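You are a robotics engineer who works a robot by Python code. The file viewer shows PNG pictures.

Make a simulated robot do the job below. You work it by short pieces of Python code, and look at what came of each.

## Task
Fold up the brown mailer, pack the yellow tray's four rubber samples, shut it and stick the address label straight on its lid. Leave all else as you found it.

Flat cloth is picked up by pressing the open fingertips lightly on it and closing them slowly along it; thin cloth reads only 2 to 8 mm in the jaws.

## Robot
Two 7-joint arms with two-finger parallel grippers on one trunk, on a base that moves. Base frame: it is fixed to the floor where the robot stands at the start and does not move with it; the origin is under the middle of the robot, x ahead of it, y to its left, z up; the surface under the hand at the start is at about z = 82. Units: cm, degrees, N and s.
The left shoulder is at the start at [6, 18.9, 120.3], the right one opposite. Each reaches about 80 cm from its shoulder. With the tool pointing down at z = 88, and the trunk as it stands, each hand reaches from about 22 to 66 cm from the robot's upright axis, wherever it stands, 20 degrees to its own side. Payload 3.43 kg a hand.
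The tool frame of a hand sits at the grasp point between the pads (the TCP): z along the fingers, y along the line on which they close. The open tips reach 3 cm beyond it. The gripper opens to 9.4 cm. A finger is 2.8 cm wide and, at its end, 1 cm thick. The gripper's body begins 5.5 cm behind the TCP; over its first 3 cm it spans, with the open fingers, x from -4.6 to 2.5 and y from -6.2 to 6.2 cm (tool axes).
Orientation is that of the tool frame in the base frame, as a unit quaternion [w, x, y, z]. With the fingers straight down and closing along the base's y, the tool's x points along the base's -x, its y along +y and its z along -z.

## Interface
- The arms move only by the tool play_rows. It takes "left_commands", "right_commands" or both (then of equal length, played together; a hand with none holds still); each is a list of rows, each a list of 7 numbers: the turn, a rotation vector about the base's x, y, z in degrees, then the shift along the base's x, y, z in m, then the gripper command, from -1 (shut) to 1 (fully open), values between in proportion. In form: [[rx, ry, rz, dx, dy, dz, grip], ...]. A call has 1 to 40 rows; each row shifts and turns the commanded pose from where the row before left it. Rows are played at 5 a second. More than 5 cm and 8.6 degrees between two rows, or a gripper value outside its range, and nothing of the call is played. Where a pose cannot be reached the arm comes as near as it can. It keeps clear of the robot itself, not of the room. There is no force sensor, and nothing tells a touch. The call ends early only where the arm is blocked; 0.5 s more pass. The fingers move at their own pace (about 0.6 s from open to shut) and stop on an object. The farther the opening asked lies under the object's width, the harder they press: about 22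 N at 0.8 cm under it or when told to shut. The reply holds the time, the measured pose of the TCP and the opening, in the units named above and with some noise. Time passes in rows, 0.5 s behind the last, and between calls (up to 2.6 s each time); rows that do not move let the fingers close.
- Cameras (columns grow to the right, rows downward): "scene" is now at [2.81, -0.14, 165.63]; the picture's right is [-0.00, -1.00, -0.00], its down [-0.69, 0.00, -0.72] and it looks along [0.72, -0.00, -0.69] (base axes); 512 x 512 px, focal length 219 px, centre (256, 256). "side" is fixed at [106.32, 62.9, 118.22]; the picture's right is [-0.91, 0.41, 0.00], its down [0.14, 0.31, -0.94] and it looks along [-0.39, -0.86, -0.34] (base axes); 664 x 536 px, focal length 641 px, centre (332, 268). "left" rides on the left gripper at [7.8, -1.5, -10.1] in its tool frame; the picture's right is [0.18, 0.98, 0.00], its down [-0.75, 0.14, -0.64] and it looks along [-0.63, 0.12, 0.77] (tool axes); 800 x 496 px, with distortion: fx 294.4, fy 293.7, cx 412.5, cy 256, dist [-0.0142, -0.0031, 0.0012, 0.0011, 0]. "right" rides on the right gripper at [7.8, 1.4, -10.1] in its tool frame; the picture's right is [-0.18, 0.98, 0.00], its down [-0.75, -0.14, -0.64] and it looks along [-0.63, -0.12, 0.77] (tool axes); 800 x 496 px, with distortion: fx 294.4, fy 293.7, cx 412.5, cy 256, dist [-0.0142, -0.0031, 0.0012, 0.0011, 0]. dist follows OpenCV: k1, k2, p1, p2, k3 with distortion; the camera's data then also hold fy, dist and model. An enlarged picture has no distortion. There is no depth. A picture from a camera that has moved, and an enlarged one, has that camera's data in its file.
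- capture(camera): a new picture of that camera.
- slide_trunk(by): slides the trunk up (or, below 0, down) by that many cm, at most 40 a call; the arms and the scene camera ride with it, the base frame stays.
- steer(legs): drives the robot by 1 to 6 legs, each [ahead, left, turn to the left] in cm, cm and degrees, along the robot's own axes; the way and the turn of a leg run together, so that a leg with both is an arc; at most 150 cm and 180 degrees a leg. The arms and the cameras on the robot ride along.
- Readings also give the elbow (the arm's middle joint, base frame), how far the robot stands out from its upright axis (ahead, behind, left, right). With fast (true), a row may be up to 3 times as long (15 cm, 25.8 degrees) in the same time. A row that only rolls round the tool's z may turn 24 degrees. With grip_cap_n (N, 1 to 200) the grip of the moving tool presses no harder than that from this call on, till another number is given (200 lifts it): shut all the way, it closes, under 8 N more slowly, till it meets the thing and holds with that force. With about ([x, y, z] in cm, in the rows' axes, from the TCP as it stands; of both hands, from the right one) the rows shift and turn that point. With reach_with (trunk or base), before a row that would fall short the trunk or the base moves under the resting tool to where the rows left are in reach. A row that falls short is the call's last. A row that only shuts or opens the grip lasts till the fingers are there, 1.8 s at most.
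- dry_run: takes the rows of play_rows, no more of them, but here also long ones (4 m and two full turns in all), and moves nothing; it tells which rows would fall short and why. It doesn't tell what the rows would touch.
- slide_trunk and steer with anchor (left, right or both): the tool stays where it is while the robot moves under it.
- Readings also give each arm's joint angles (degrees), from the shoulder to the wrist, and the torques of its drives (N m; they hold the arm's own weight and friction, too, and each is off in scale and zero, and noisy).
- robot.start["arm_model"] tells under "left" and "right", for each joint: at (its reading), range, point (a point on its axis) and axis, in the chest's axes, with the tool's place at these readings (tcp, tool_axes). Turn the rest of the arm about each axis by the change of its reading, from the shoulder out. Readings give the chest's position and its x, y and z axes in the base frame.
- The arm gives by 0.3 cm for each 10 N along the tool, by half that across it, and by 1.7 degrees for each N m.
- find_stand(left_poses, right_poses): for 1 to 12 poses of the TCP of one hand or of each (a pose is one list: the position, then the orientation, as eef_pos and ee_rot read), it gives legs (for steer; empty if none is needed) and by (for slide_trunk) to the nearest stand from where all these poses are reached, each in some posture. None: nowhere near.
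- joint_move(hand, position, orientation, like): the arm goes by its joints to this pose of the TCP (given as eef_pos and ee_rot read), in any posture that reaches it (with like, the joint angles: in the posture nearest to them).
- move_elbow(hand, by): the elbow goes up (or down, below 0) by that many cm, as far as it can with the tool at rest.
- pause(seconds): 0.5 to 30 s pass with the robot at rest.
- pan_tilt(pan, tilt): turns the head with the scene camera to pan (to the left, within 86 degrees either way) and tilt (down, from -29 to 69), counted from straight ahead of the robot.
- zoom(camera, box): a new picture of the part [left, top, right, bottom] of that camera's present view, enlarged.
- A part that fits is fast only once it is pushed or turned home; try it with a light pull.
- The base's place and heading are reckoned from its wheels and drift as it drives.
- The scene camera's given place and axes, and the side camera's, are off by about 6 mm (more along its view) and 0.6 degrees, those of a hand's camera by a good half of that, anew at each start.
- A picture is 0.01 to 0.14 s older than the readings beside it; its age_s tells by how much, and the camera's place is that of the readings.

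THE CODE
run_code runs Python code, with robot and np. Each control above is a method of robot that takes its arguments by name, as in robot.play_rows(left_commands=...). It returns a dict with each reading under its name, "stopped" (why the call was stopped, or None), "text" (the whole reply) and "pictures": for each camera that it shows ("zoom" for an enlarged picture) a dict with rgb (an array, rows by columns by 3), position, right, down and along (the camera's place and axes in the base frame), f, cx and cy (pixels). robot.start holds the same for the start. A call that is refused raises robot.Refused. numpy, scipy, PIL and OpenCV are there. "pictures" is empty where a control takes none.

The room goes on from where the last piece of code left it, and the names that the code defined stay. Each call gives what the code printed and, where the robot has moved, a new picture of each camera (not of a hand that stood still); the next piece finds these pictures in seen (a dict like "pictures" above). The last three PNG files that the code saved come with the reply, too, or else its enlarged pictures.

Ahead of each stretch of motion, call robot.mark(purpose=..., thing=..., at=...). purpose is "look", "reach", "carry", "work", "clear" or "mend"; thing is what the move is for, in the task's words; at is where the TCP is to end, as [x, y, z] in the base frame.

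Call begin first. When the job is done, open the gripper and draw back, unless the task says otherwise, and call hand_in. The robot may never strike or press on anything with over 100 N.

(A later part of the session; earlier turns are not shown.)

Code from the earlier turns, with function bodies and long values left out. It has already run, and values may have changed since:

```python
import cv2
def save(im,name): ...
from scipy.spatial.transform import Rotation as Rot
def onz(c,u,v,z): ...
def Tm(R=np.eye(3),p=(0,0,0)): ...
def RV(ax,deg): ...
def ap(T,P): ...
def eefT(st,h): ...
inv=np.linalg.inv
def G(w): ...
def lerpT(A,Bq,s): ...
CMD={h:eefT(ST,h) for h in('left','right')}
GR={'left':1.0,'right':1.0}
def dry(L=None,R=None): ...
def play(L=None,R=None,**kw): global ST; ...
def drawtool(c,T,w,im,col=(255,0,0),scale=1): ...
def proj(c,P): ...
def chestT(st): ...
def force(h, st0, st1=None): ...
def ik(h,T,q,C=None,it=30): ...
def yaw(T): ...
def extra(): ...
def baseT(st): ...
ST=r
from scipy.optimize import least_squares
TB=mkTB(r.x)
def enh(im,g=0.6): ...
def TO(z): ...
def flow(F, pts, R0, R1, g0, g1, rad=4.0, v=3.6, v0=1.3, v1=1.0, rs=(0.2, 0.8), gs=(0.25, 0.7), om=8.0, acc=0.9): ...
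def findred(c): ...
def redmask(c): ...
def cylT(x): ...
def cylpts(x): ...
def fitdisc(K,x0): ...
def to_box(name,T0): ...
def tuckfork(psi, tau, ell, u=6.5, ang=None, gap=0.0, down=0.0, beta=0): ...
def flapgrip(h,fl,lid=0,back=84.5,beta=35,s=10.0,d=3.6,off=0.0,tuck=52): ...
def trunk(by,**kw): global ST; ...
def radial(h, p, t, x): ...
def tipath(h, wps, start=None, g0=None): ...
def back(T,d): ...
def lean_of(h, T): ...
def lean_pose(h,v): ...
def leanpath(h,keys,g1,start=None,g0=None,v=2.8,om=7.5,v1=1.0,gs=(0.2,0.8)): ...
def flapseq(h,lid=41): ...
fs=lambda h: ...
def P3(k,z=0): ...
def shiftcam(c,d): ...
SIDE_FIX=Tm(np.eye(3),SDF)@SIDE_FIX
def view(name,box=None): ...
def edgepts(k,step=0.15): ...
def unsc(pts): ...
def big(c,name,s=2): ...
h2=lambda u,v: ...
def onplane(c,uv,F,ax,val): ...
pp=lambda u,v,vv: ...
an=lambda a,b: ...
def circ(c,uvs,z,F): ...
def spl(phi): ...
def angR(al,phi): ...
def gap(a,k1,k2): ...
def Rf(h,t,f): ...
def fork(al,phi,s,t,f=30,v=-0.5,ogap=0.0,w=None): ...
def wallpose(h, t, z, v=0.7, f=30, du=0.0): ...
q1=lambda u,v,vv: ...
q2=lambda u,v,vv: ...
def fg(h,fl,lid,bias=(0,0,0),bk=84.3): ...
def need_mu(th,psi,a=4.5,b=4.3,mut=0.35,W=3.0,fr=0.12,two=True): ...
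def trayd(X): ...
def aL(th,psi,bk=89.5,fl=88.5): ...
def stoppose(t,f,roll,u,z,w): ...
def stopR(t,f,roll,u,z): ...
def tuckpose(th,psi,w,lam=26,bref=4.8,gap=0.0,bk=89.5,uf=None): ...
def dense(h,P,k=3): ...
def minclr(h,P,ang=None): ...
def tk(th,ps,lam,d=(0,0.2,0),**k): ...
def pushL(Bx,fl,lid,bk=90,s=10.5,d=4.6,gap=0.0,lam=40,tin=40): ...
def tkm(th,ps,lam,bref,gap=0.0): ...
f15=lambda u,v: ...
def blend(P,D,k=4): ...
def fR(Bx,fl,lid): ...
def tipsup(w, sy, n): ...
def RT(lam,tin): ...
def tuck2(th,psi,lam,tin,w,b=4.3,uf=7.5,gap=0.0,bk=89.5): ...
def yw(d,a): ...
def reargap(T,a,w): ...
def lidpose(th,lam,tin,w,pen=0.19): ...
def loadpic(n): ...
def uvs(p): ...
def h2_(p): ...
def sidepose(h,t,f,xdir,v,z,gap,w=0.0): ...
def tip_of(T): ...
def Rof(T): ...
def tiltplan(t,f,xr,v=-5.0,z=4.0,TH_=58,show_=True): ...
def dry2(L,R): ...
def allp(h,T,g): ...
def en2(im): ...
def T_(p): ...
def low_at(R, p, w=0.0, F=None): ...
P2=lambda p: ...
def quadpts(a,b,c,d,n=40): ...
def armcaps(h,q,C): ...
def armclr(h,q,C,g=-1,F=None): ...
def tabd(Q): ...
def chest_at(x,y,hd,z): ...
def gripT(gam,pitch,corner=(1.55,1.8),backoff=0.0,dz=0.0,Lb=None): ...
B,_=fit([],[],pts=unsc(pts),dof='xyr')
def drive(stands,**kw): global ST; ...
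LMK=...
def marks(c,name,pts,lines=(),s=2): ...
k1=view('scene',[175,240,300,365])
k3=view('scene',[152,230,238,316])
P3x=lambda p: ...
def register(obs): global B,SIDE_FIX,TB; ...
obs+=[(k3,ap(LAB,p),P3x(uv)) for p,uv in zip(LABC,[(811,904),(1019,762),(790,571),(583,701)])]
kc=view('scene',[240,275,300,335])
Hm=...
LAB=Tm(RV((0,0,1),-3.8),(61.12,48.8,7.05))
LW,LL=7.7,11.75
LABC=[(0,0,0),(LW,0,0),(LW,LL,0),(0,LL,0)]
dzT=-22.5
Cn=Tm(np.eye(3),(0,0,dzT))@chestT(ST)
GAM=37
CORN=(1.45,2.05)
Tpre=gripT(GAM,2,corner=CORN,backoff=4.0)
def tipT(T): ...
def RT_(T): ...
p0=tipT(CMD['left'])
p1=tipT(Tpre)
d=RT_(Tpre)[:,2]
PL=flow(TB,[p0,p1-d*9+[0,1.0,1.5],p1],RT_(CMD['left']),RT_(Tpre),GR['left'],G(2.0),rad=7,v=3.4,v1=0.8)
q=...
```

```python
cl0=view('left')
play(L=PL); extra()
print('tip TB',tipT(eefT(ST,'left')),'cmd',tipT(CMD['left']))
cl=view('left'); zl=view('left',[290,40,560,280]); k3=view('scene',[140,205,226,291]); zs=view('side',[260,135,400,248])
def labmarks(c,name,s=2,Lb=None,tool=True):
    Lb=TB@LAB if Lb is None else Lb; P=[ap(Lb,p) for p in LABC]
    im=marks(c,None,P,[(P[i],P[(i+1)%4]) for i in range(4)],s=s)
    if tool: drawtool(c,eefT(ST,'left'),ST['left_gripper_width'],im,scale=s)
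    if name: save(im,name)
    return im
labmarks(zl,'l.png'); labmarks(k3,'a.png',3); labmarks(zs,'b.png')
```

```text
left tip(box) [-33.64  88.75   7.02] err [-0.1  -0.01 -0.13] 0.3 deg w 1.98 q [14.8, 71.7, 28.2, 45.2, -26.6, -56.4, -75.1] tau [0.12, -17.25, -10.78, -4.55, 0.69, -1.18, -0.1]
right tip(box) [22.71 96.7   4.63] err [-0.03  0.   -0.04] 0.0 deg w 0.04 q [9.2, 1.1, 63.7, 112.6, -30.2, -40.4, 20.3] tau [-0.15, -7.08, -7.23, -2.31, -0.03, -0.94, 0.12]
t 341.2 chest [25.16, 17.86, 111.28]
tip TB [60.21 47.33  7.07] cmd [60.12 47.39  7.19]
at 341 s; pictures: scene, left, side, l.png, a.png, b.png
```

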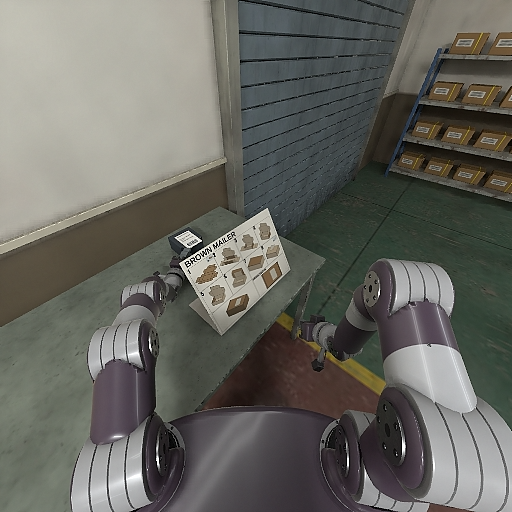

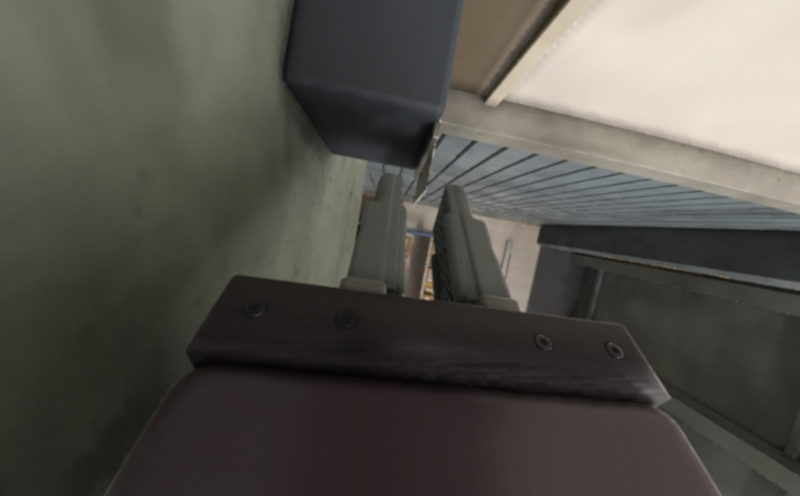

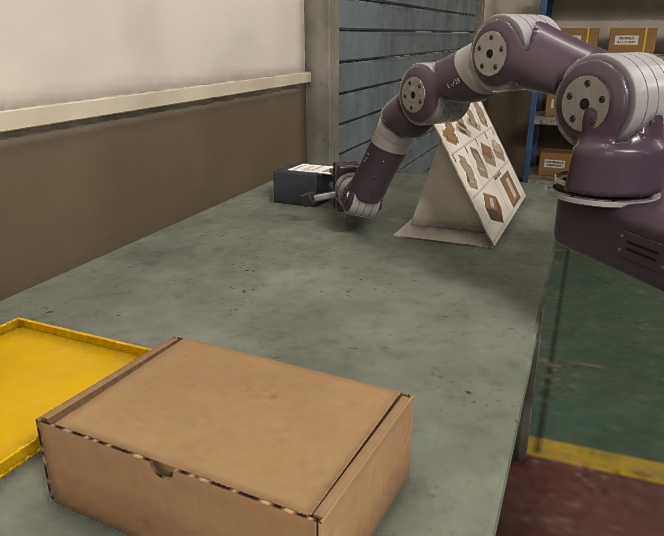

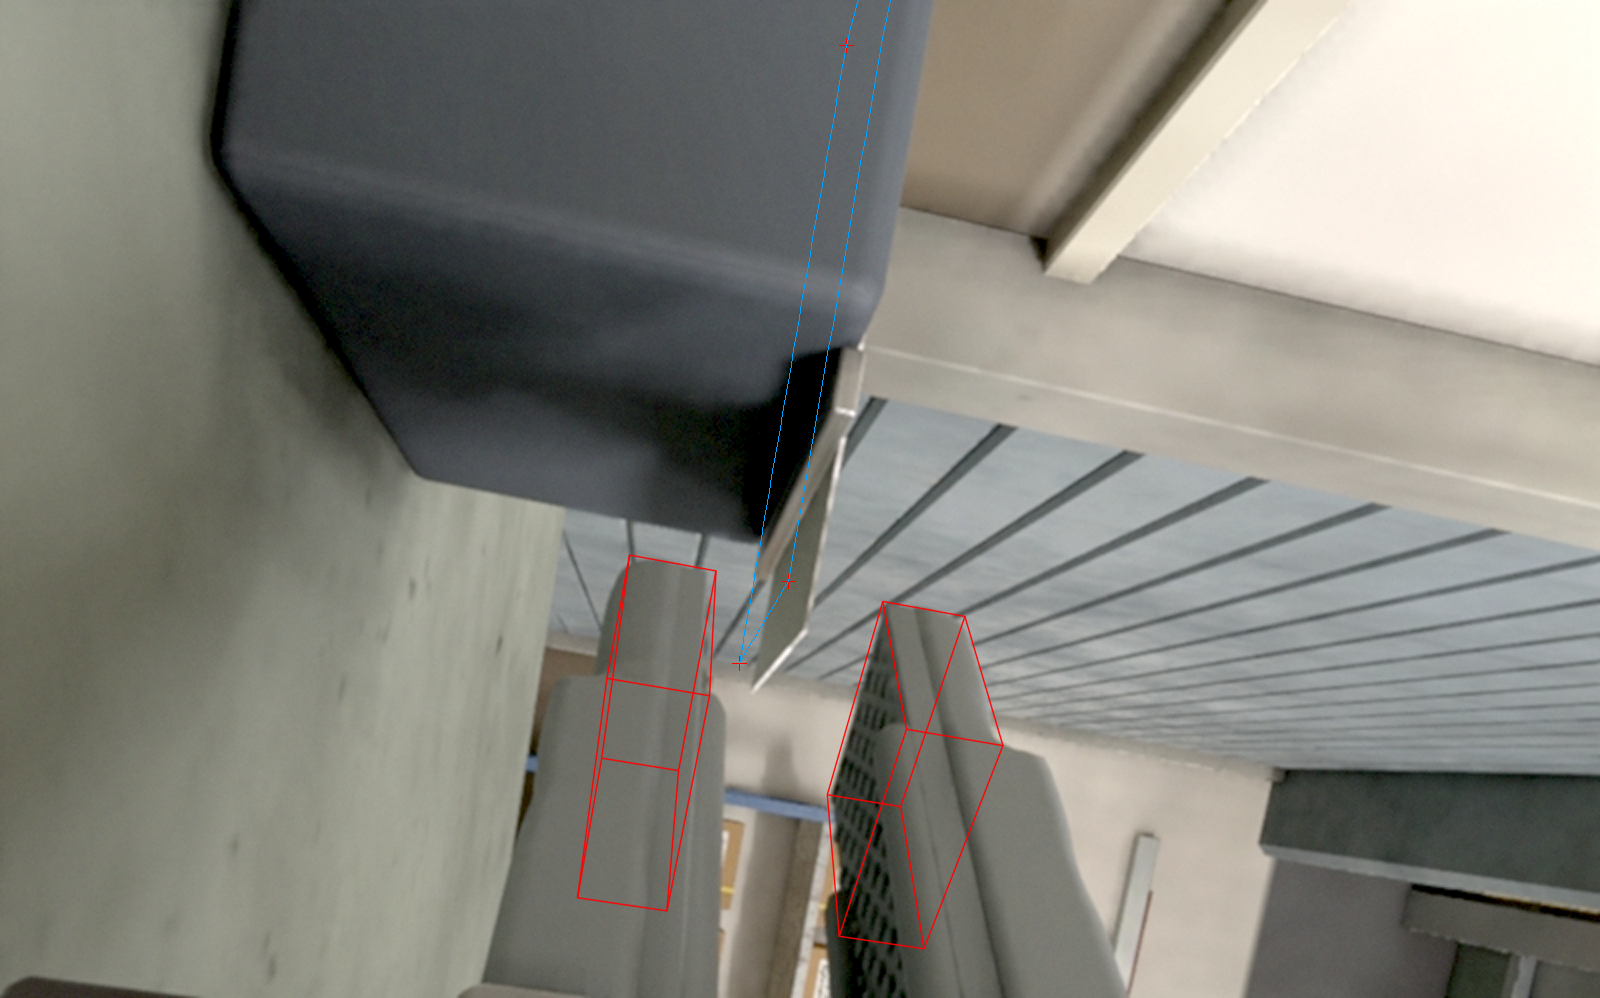

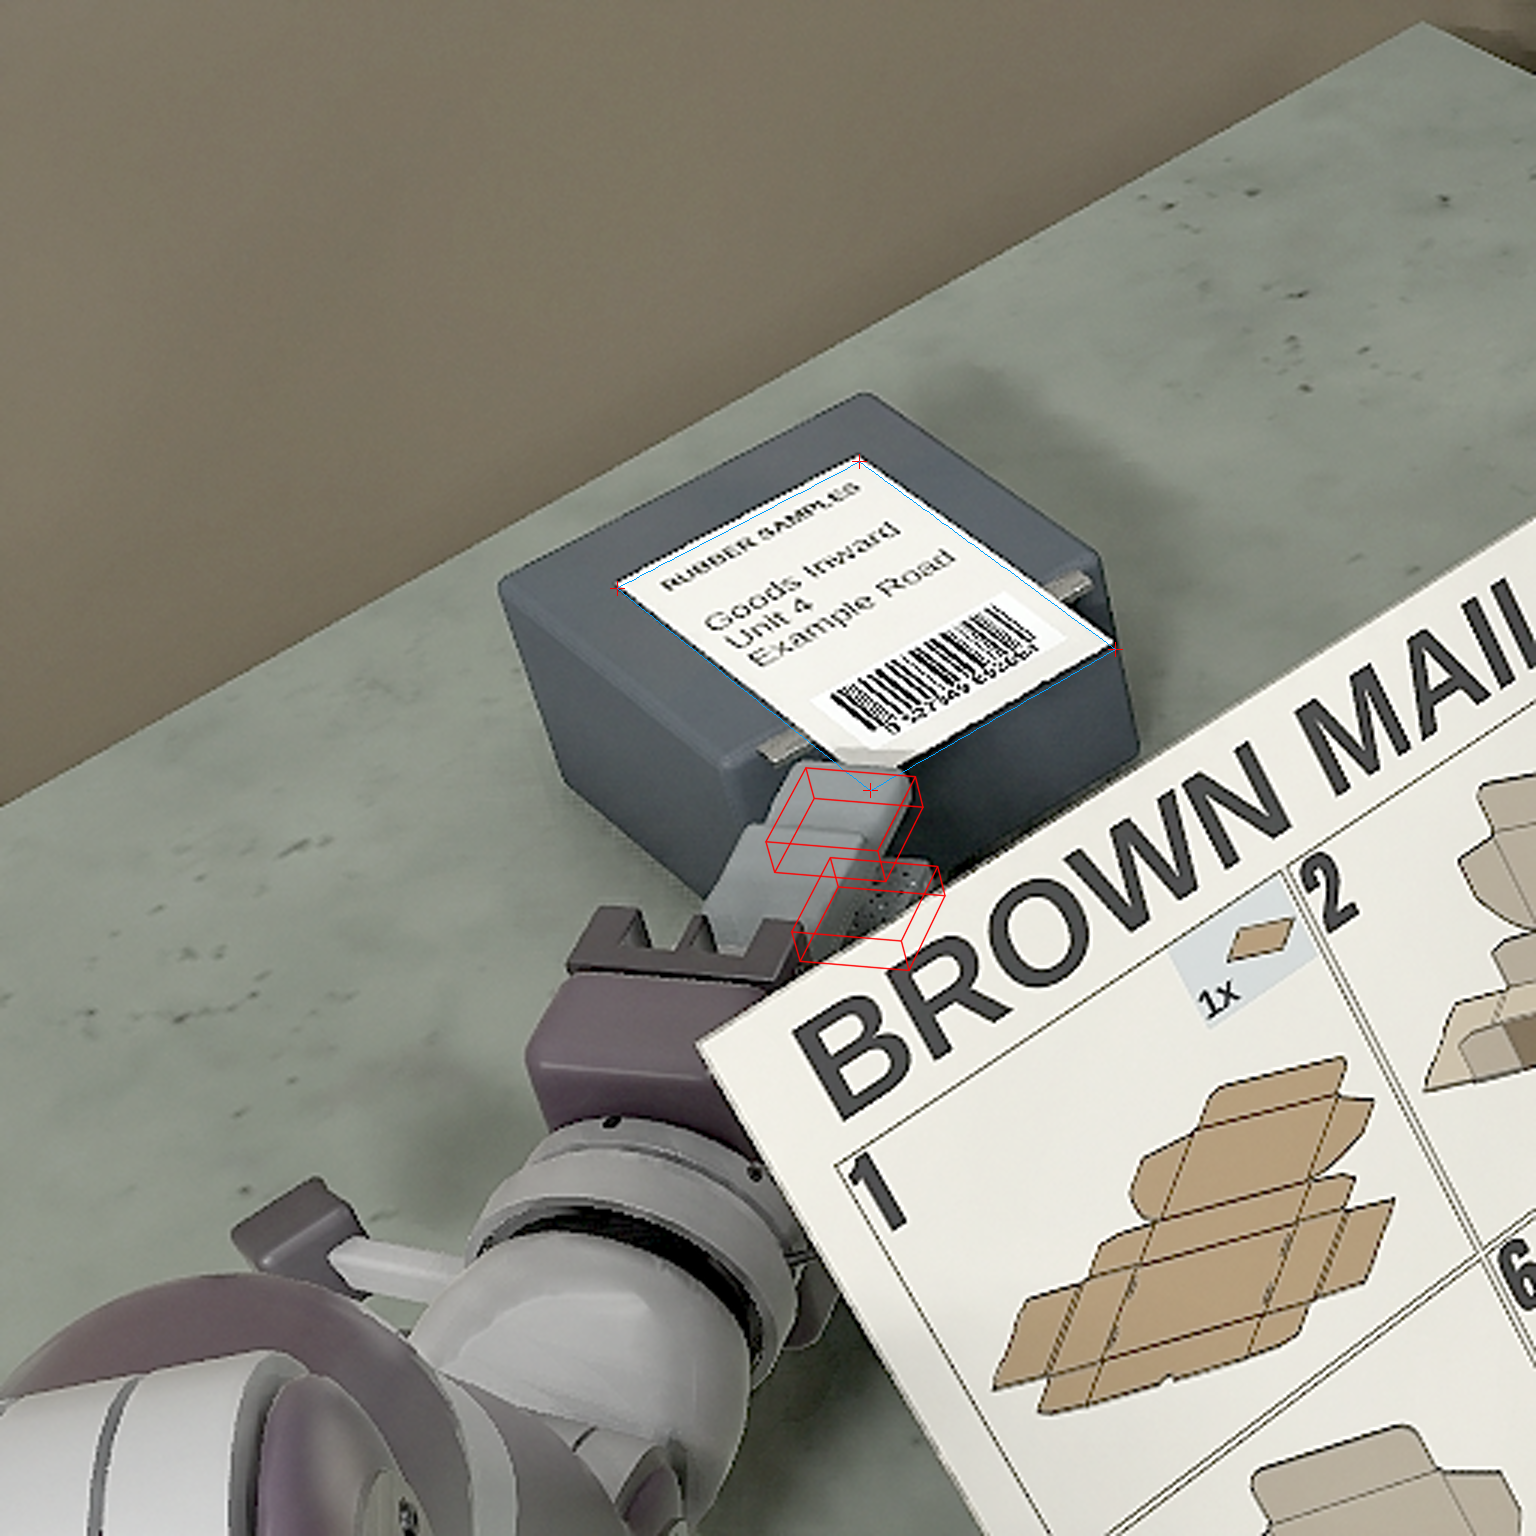

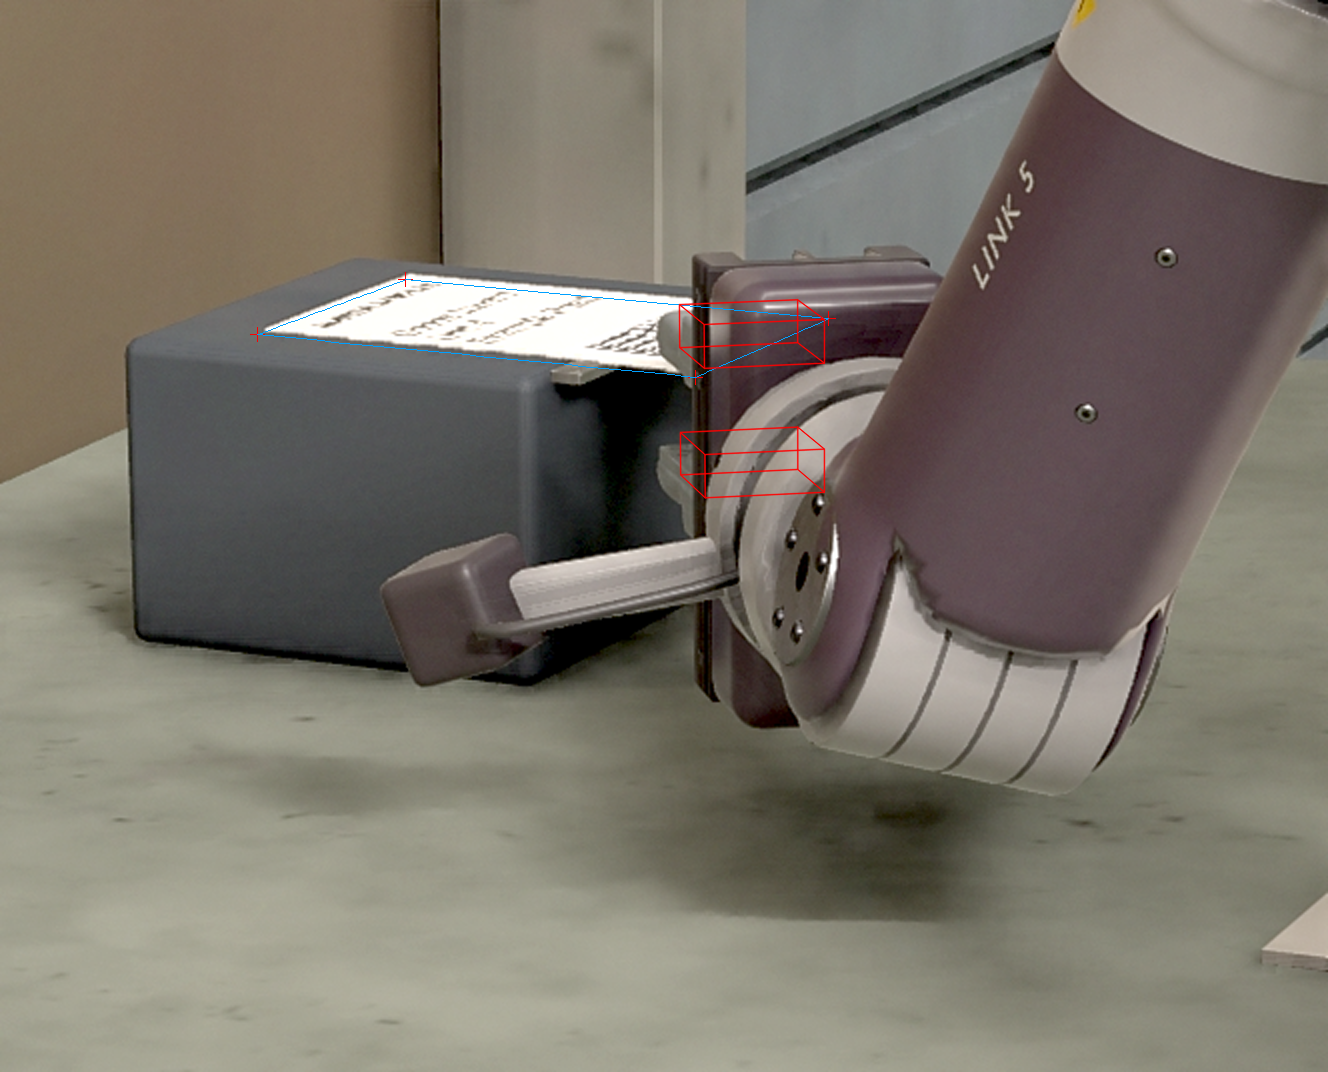

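```python
def fitlab(obs,L0,dof=(0,1,2,5),prior=0.3):
    def mk(x):
        d=np.zeros(6); d[list(dof)]=x; return L0@Tm(Rot.from_rotvec(np.radians(d[3:])).as_matrix(),d[:3])
    f=lambda x:np.r_[np.concatenate([(proj(c,ap(mk(x),p))-uv)*w for c,p,uv,w in obs]),x*prior]
    r=least_squares(f,np.zeros(len(dof))); print('fit',r.x,'res',r.fun[:-len(dof)].round(1)); return mk(r.x)
obs=[(zl,(0,0,0),P2((806,632)),1),(zl,(LW,0,0),P2((753,690)),1),(zl,(-1.12,2.55,-0.05),P2((853,412)),0.5),(zl,(-2.05,3.3,-6.95),P2((213,160)),0.4),(zl,(9.65,3.3,-6.95),P2((418,476)),0.4)]
L1=fitlab(obs,TB@LAB)
obs2=obs+[(k3,p,P3x((uv[0]+5,uv[1]+3)),0.7) for p,uv in zip(LABC[1:],[(1114,643),(859,456),(617,582)])]
L2=fitlab(obs2,TB@LAB)
labmarks(zl,'l.png',Lb=L2)
Tn=eefT(ST,'left')
for L_ in(L1,L2): print('tip-left corner now in label frame',ap(inv(L_)@Tn,[1.4,0,3]),'axes',(L_[:3,:3].T@Tn[:3,:3]).round(3))
```

```text
fit [-0.47 -0.74  0.29  1.43] res [-0.6  2.  -0.9  0.4 -0.1 -2.6  1.6 -0.9  1.9 -1.4]
fit [-0.15 -0.64  0.31  0.76] res [-1.   0.2 -1.2  1.1 -0.7 -2.4  4.6  0.5  2.7 -0.2  0.5  1.4 -1.3  1.6 -1.3  2.3]
tip-left corner now in label frame [-1.18  0.36 -0.27] axes [[-0.58  0.02  0.81]
 [ 0.81  0.02  0.58]
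 [-0.    1.   -0.03]]
tip-left corner now in label frame [-1.5   0.25 -0.29] axes [[-0.59  0.02  0.81]
 [ 0.81  0.02  0.59]
 [-0.    1.   -0.03]]
at 341 s; pictures: l.png
```

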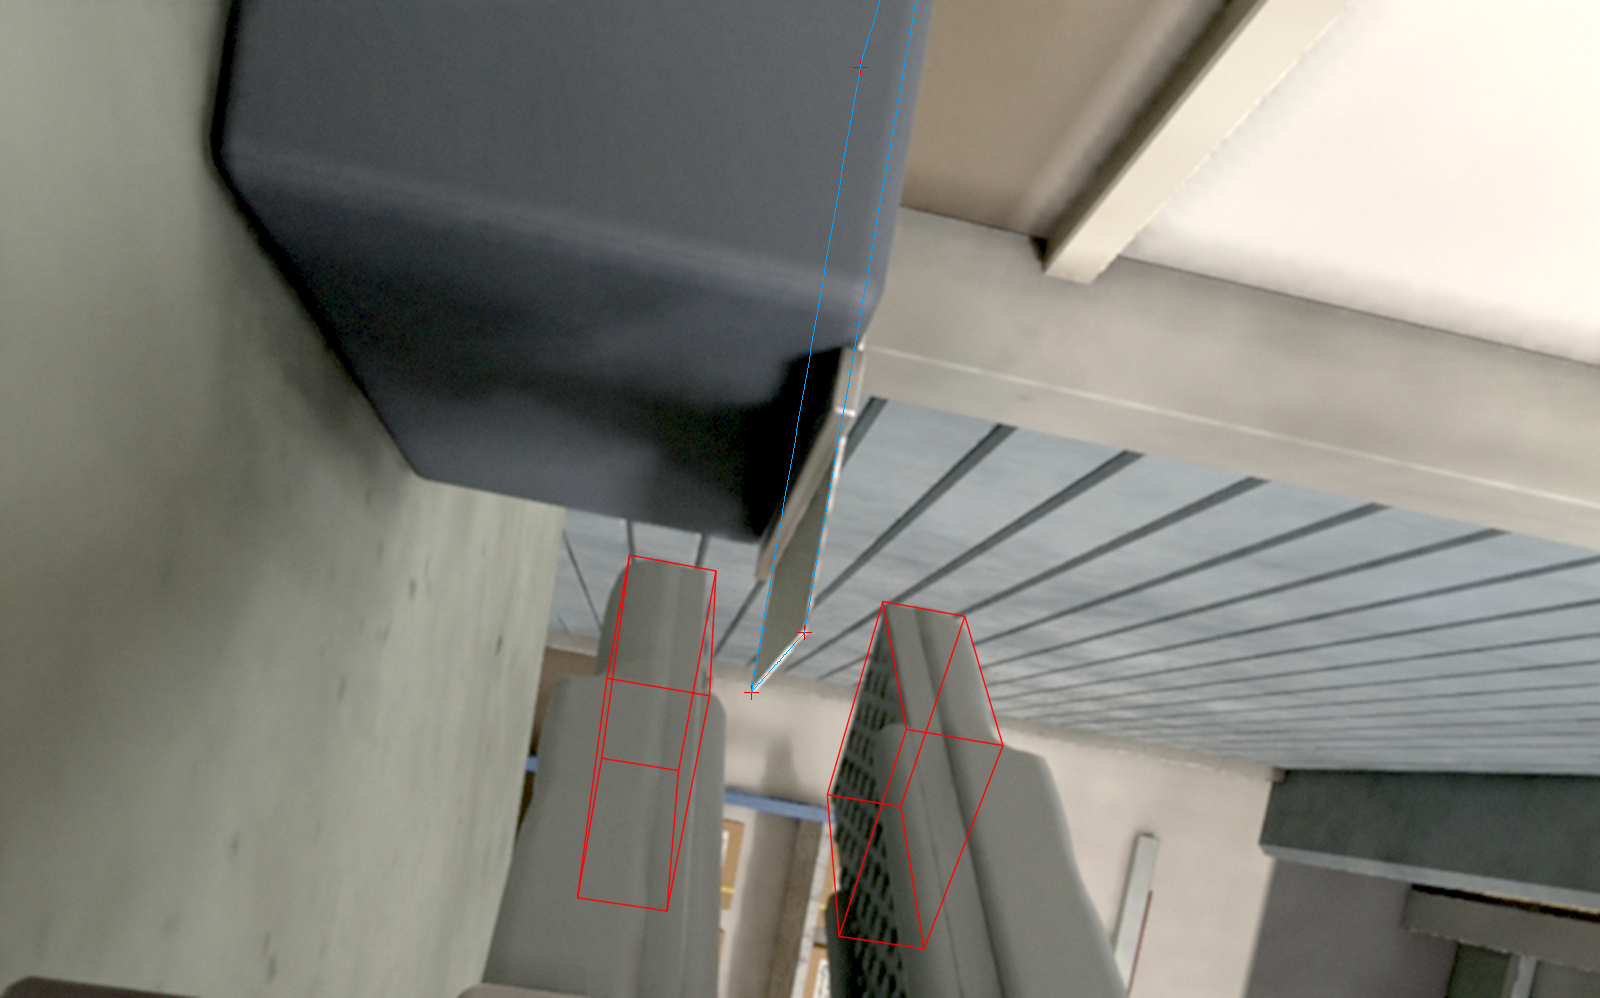

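```python
Lb=lerpT(L1,L2,0.5)
Ta=gripT(GAM,0.8,corner=CORN,dz=0.02,Lb=Lb)
Eoff=Tn@inv(CMD['left'])        # measured = Eoff @ commanded
Tc=inv(Eoff)@Ta; T0=CMD['left']
dzv=(Tc[2,3]-T0[2,3])
PL=[]
for s,w in((0.18,2.0),(0.45,1.8),(0.7,1.6),(0.88,1.4),(1.0,1.2)):
    T=lerpT(T0,Tc,s); T[2,3]=T0[2,3]+dzv*min(1,s*2.2); PL.append((T,G(w)))
dry(L=PL)
robot.mark(purpose='reach',thing='address label',at=[float(x) for x in Tc[:3,3]])
play(L=PL); extra(); Tn=eefT(ST,'left'); print(ap(inv(Lb)@Tn,[1.4,0,3]))
zl=view('left',[290,40,560,280]); k3=view('scene',[140,205,226,291])
labmarks(zl,'l.png',Lb=Lb); big(k3,'a.png',3)
```

```text
left 5 rows: every row is in reach
left tip(box) [-35.47  91.54   7.44] err [-0.18 -0.    0.02] 0.3 deg w 1.14 q [12.7, 79.7, 21.2, 37.3, -24.6, -49.7, -73.8] tau [0.69, -18.2, -11.53, -5.74, 0.63, -1.2, -0.04]
right tip(box) [22.71 96.7   4.62] err [-0.03 -0.01 -0.05] 0.0 deg w 0.04 q [9.2, 1.1, 63.7, 112.6, -30.2, -40.4, 20.3] tau [-0.13, -7.25, -7.51, -2.41, 0.0, -0.93, 0.13]
t 343.0 chest [25.16, 17.85, 111.28]
[1.5  2.   0.14]
at 343 s; pictures: scene, left, side, l.png, a.png
```

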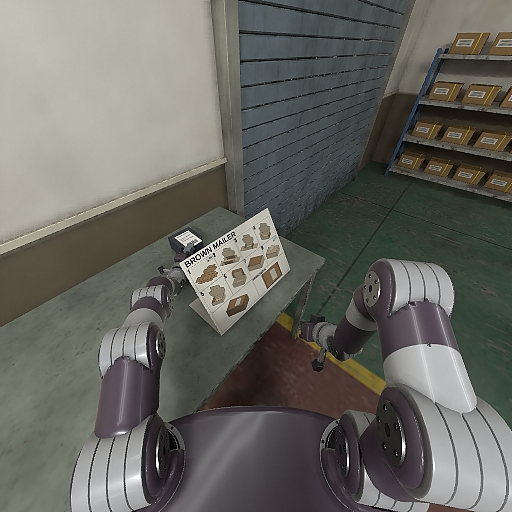

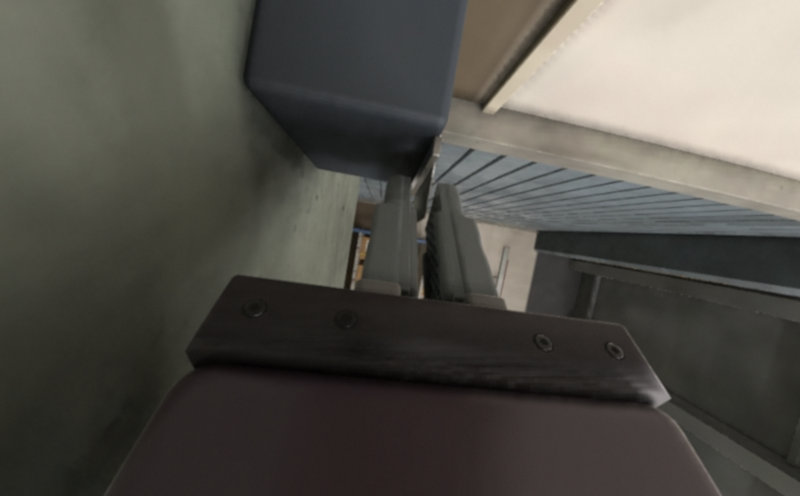

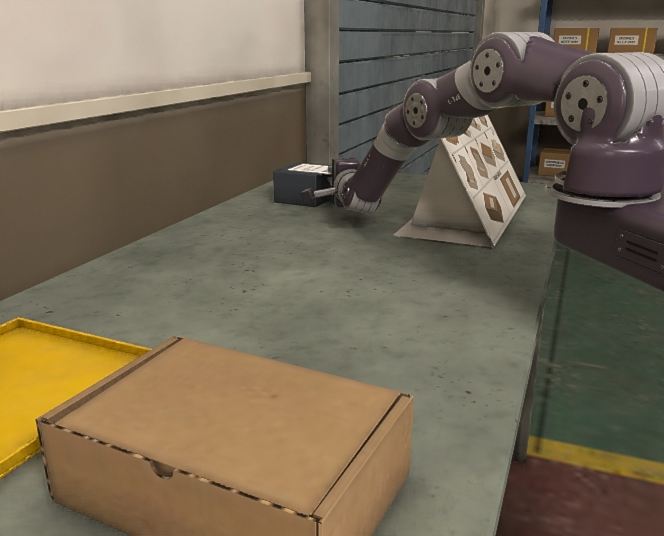

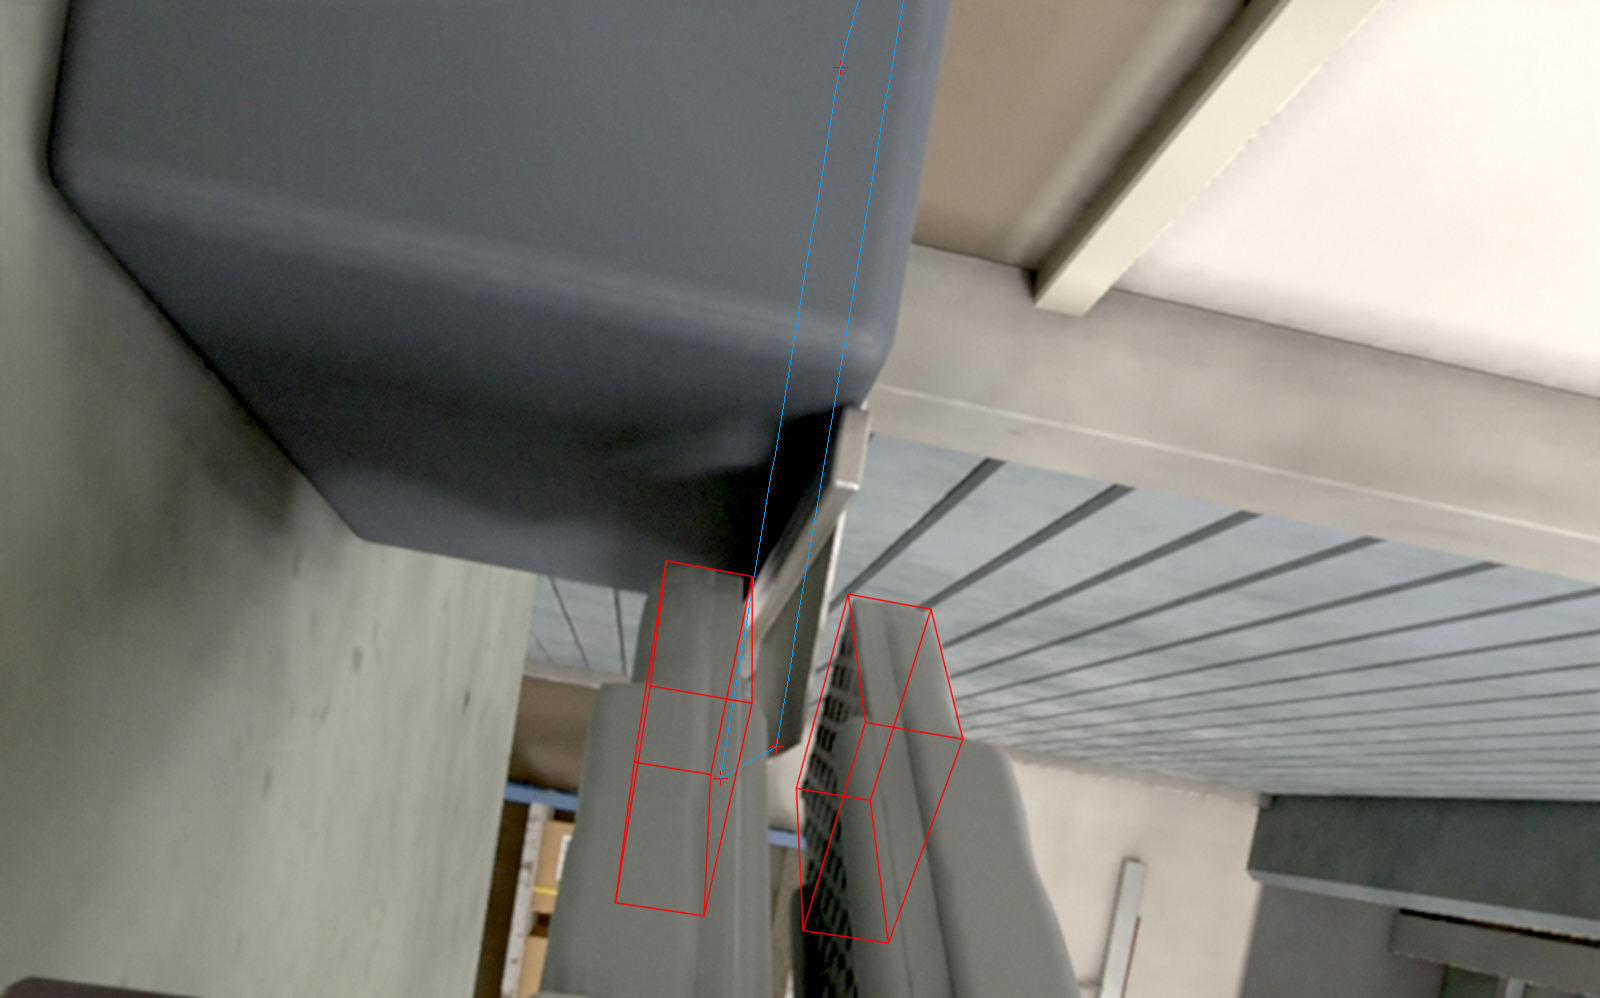

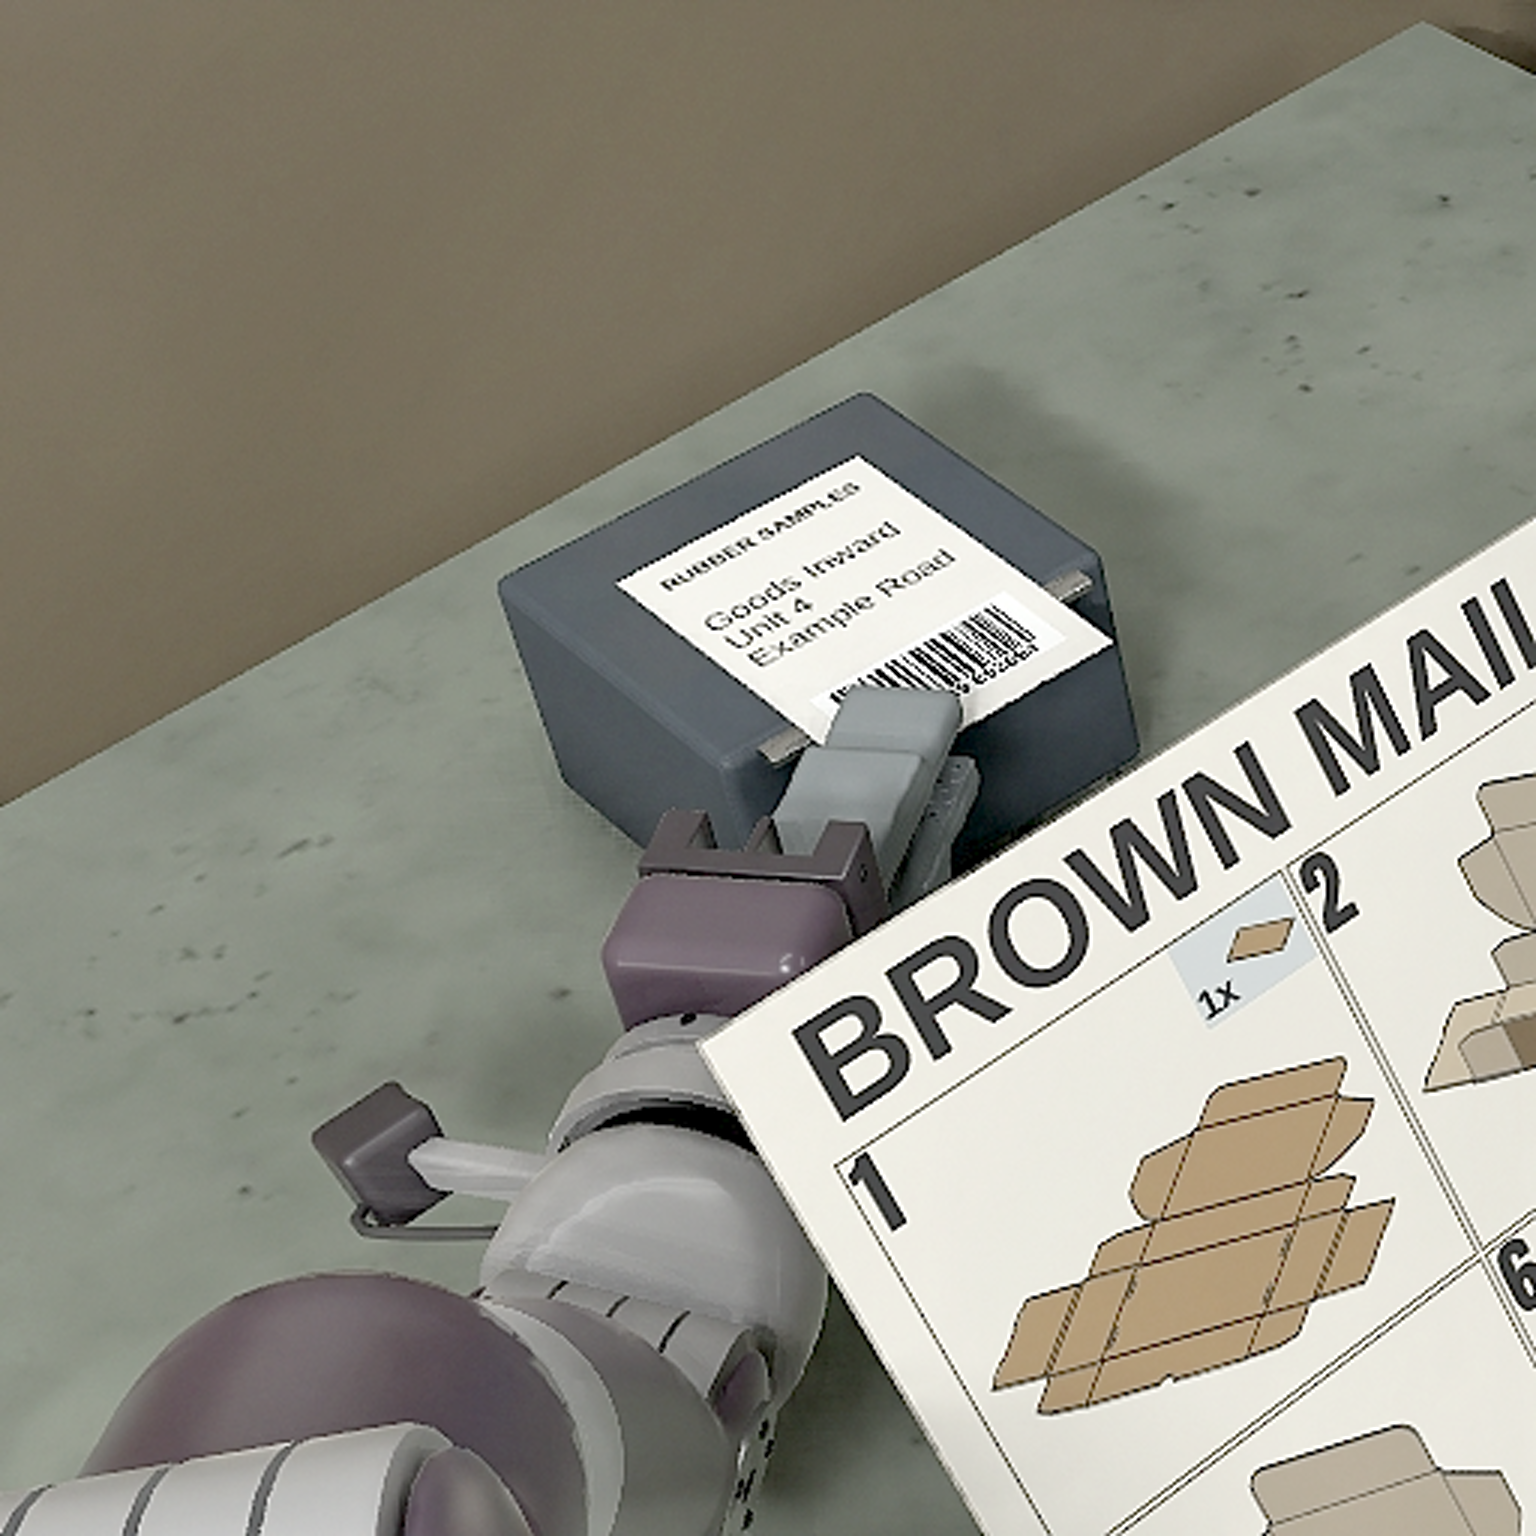

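```python
obsb=[(zl,(0,0,0),P2((803,742)),1),(zl,(-1.12,2.55,-0.05),P2((858,488)),0.5),(zl,(-2.05,3.3,-6.95),P2((48,170)),0.3),(zl,(9.65,3.3,-6.95),P2((358,538)),0.3)]
L3=fitlab(obsb,Lb,prior=1.0)
print(ap(inv(L3)@Tn,[1.4,0,3]))
print('corner on tool mid-plane-ish:',[onplane(zl,P2((803,742)),Tn,0,x) for x in(0.4,0.7,1.0)])
```

```text
fit [ 0.03  0.04  0.26 -0.04] res [-1.1  2.6  0.  -4.4  1.9  0.   1.9 -1.1]
[ 1.46  1.97 -0.12]
corner on tool mid-plane-ish: [array([0.4 , 0.19, 1.27]), array([0.7 , 0.11, 0.79]), array([1.  , 0.03, 0.31])]
at 343 s; pictures: none, as the robot has not moved
```

```python
def shL(T,d): return Tm(np.eye(3),L3[:3,:3]@np.array(d,float))@T
T0=CMD['left']; T1=shL(T0,(0,0,0.12))
robot.mark(purpose='reach',thing='address label',at=[float(x) for x in T1[:3,3]])
play(L=[(T1,G(0.3)),(T1,-1),(T1,-1)]); st_g=ST; zl_g=view('left',[290,40,560,280])
PL=[(shL(T1,(-0.1*s,-0.5*s,1.2*s)),-1) for s in(0.15,0.35,0.6,0.85,1.0)]
robot.mark(purpose='work',thing='address label (peel off the dispenser)',at=[float(x) for x in PL[-1][0][:3,3]])
play(L=PL); extra(); print('F',TB[:3,:3].T@B[:3,:3]@force('left',st_g))
zl=view('left',[290,40,560,280]); k3=view('scene',[140,205,226,291]); zs=view('side',[260,135,400,248])
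save(np.vstack([enh(zl_g['rgb']),enh(zl['rgb'])]),'l.png'); big(k3,'a.png',2); big(zs,'b.png',1.5)
```

```text
left tip(box) [-35.42  91.5    7.55] err [-0.17  0.06  0.01] 0.2 deg w 0.05 q [12.7, 79.4, 21.3, 37.4, -24.6, -49.8, -73.8] tau [0.61, -16.34, -10.78, -4.95, 0.59, -0.46, 0.02]
right tip(box) [22.73 96.7   4.62] err [-0.04  0.01 -0.05] 0.0 deg w 0.04 q [9.2, 1.1, 63.7, 112.5, -30.2, -40.4, 20.3] tau [-0.04, -7.61, -7.36, -2.11, 0.0, -0.92, 0.11]
t 343.6 chest [25.14, 17.89, 111.28]
left tip(box) [-34.97  91.4    8.76] err [-0.13  0.02  0.02] 0.2 deg w 0.05 q [12.5, 74.7, 23.9, 40.9, -23.9, -50.9, -74.7] tau [0.37, -17.0, -11.02, -5.1, 0.62, -1.2, -0.08]
right tip(box) [22.71 96.7   4.62] err [-0.03  0.   -0.05] 0.0 deg w 0.04 q [9.2, 1.1, 63.7, 112.6, -30.2, -40.4, 20.3] tau [-0.08, -6.84, -7.49, -2.42, 0.03, -0.93, 0.08]
t 345.1 chest [25.15, 17.85, 111.28]
F [-3.88 -4.39  2.83]
at 345 s; pictures: scene, left, side, l.png, a.png, b.png
```

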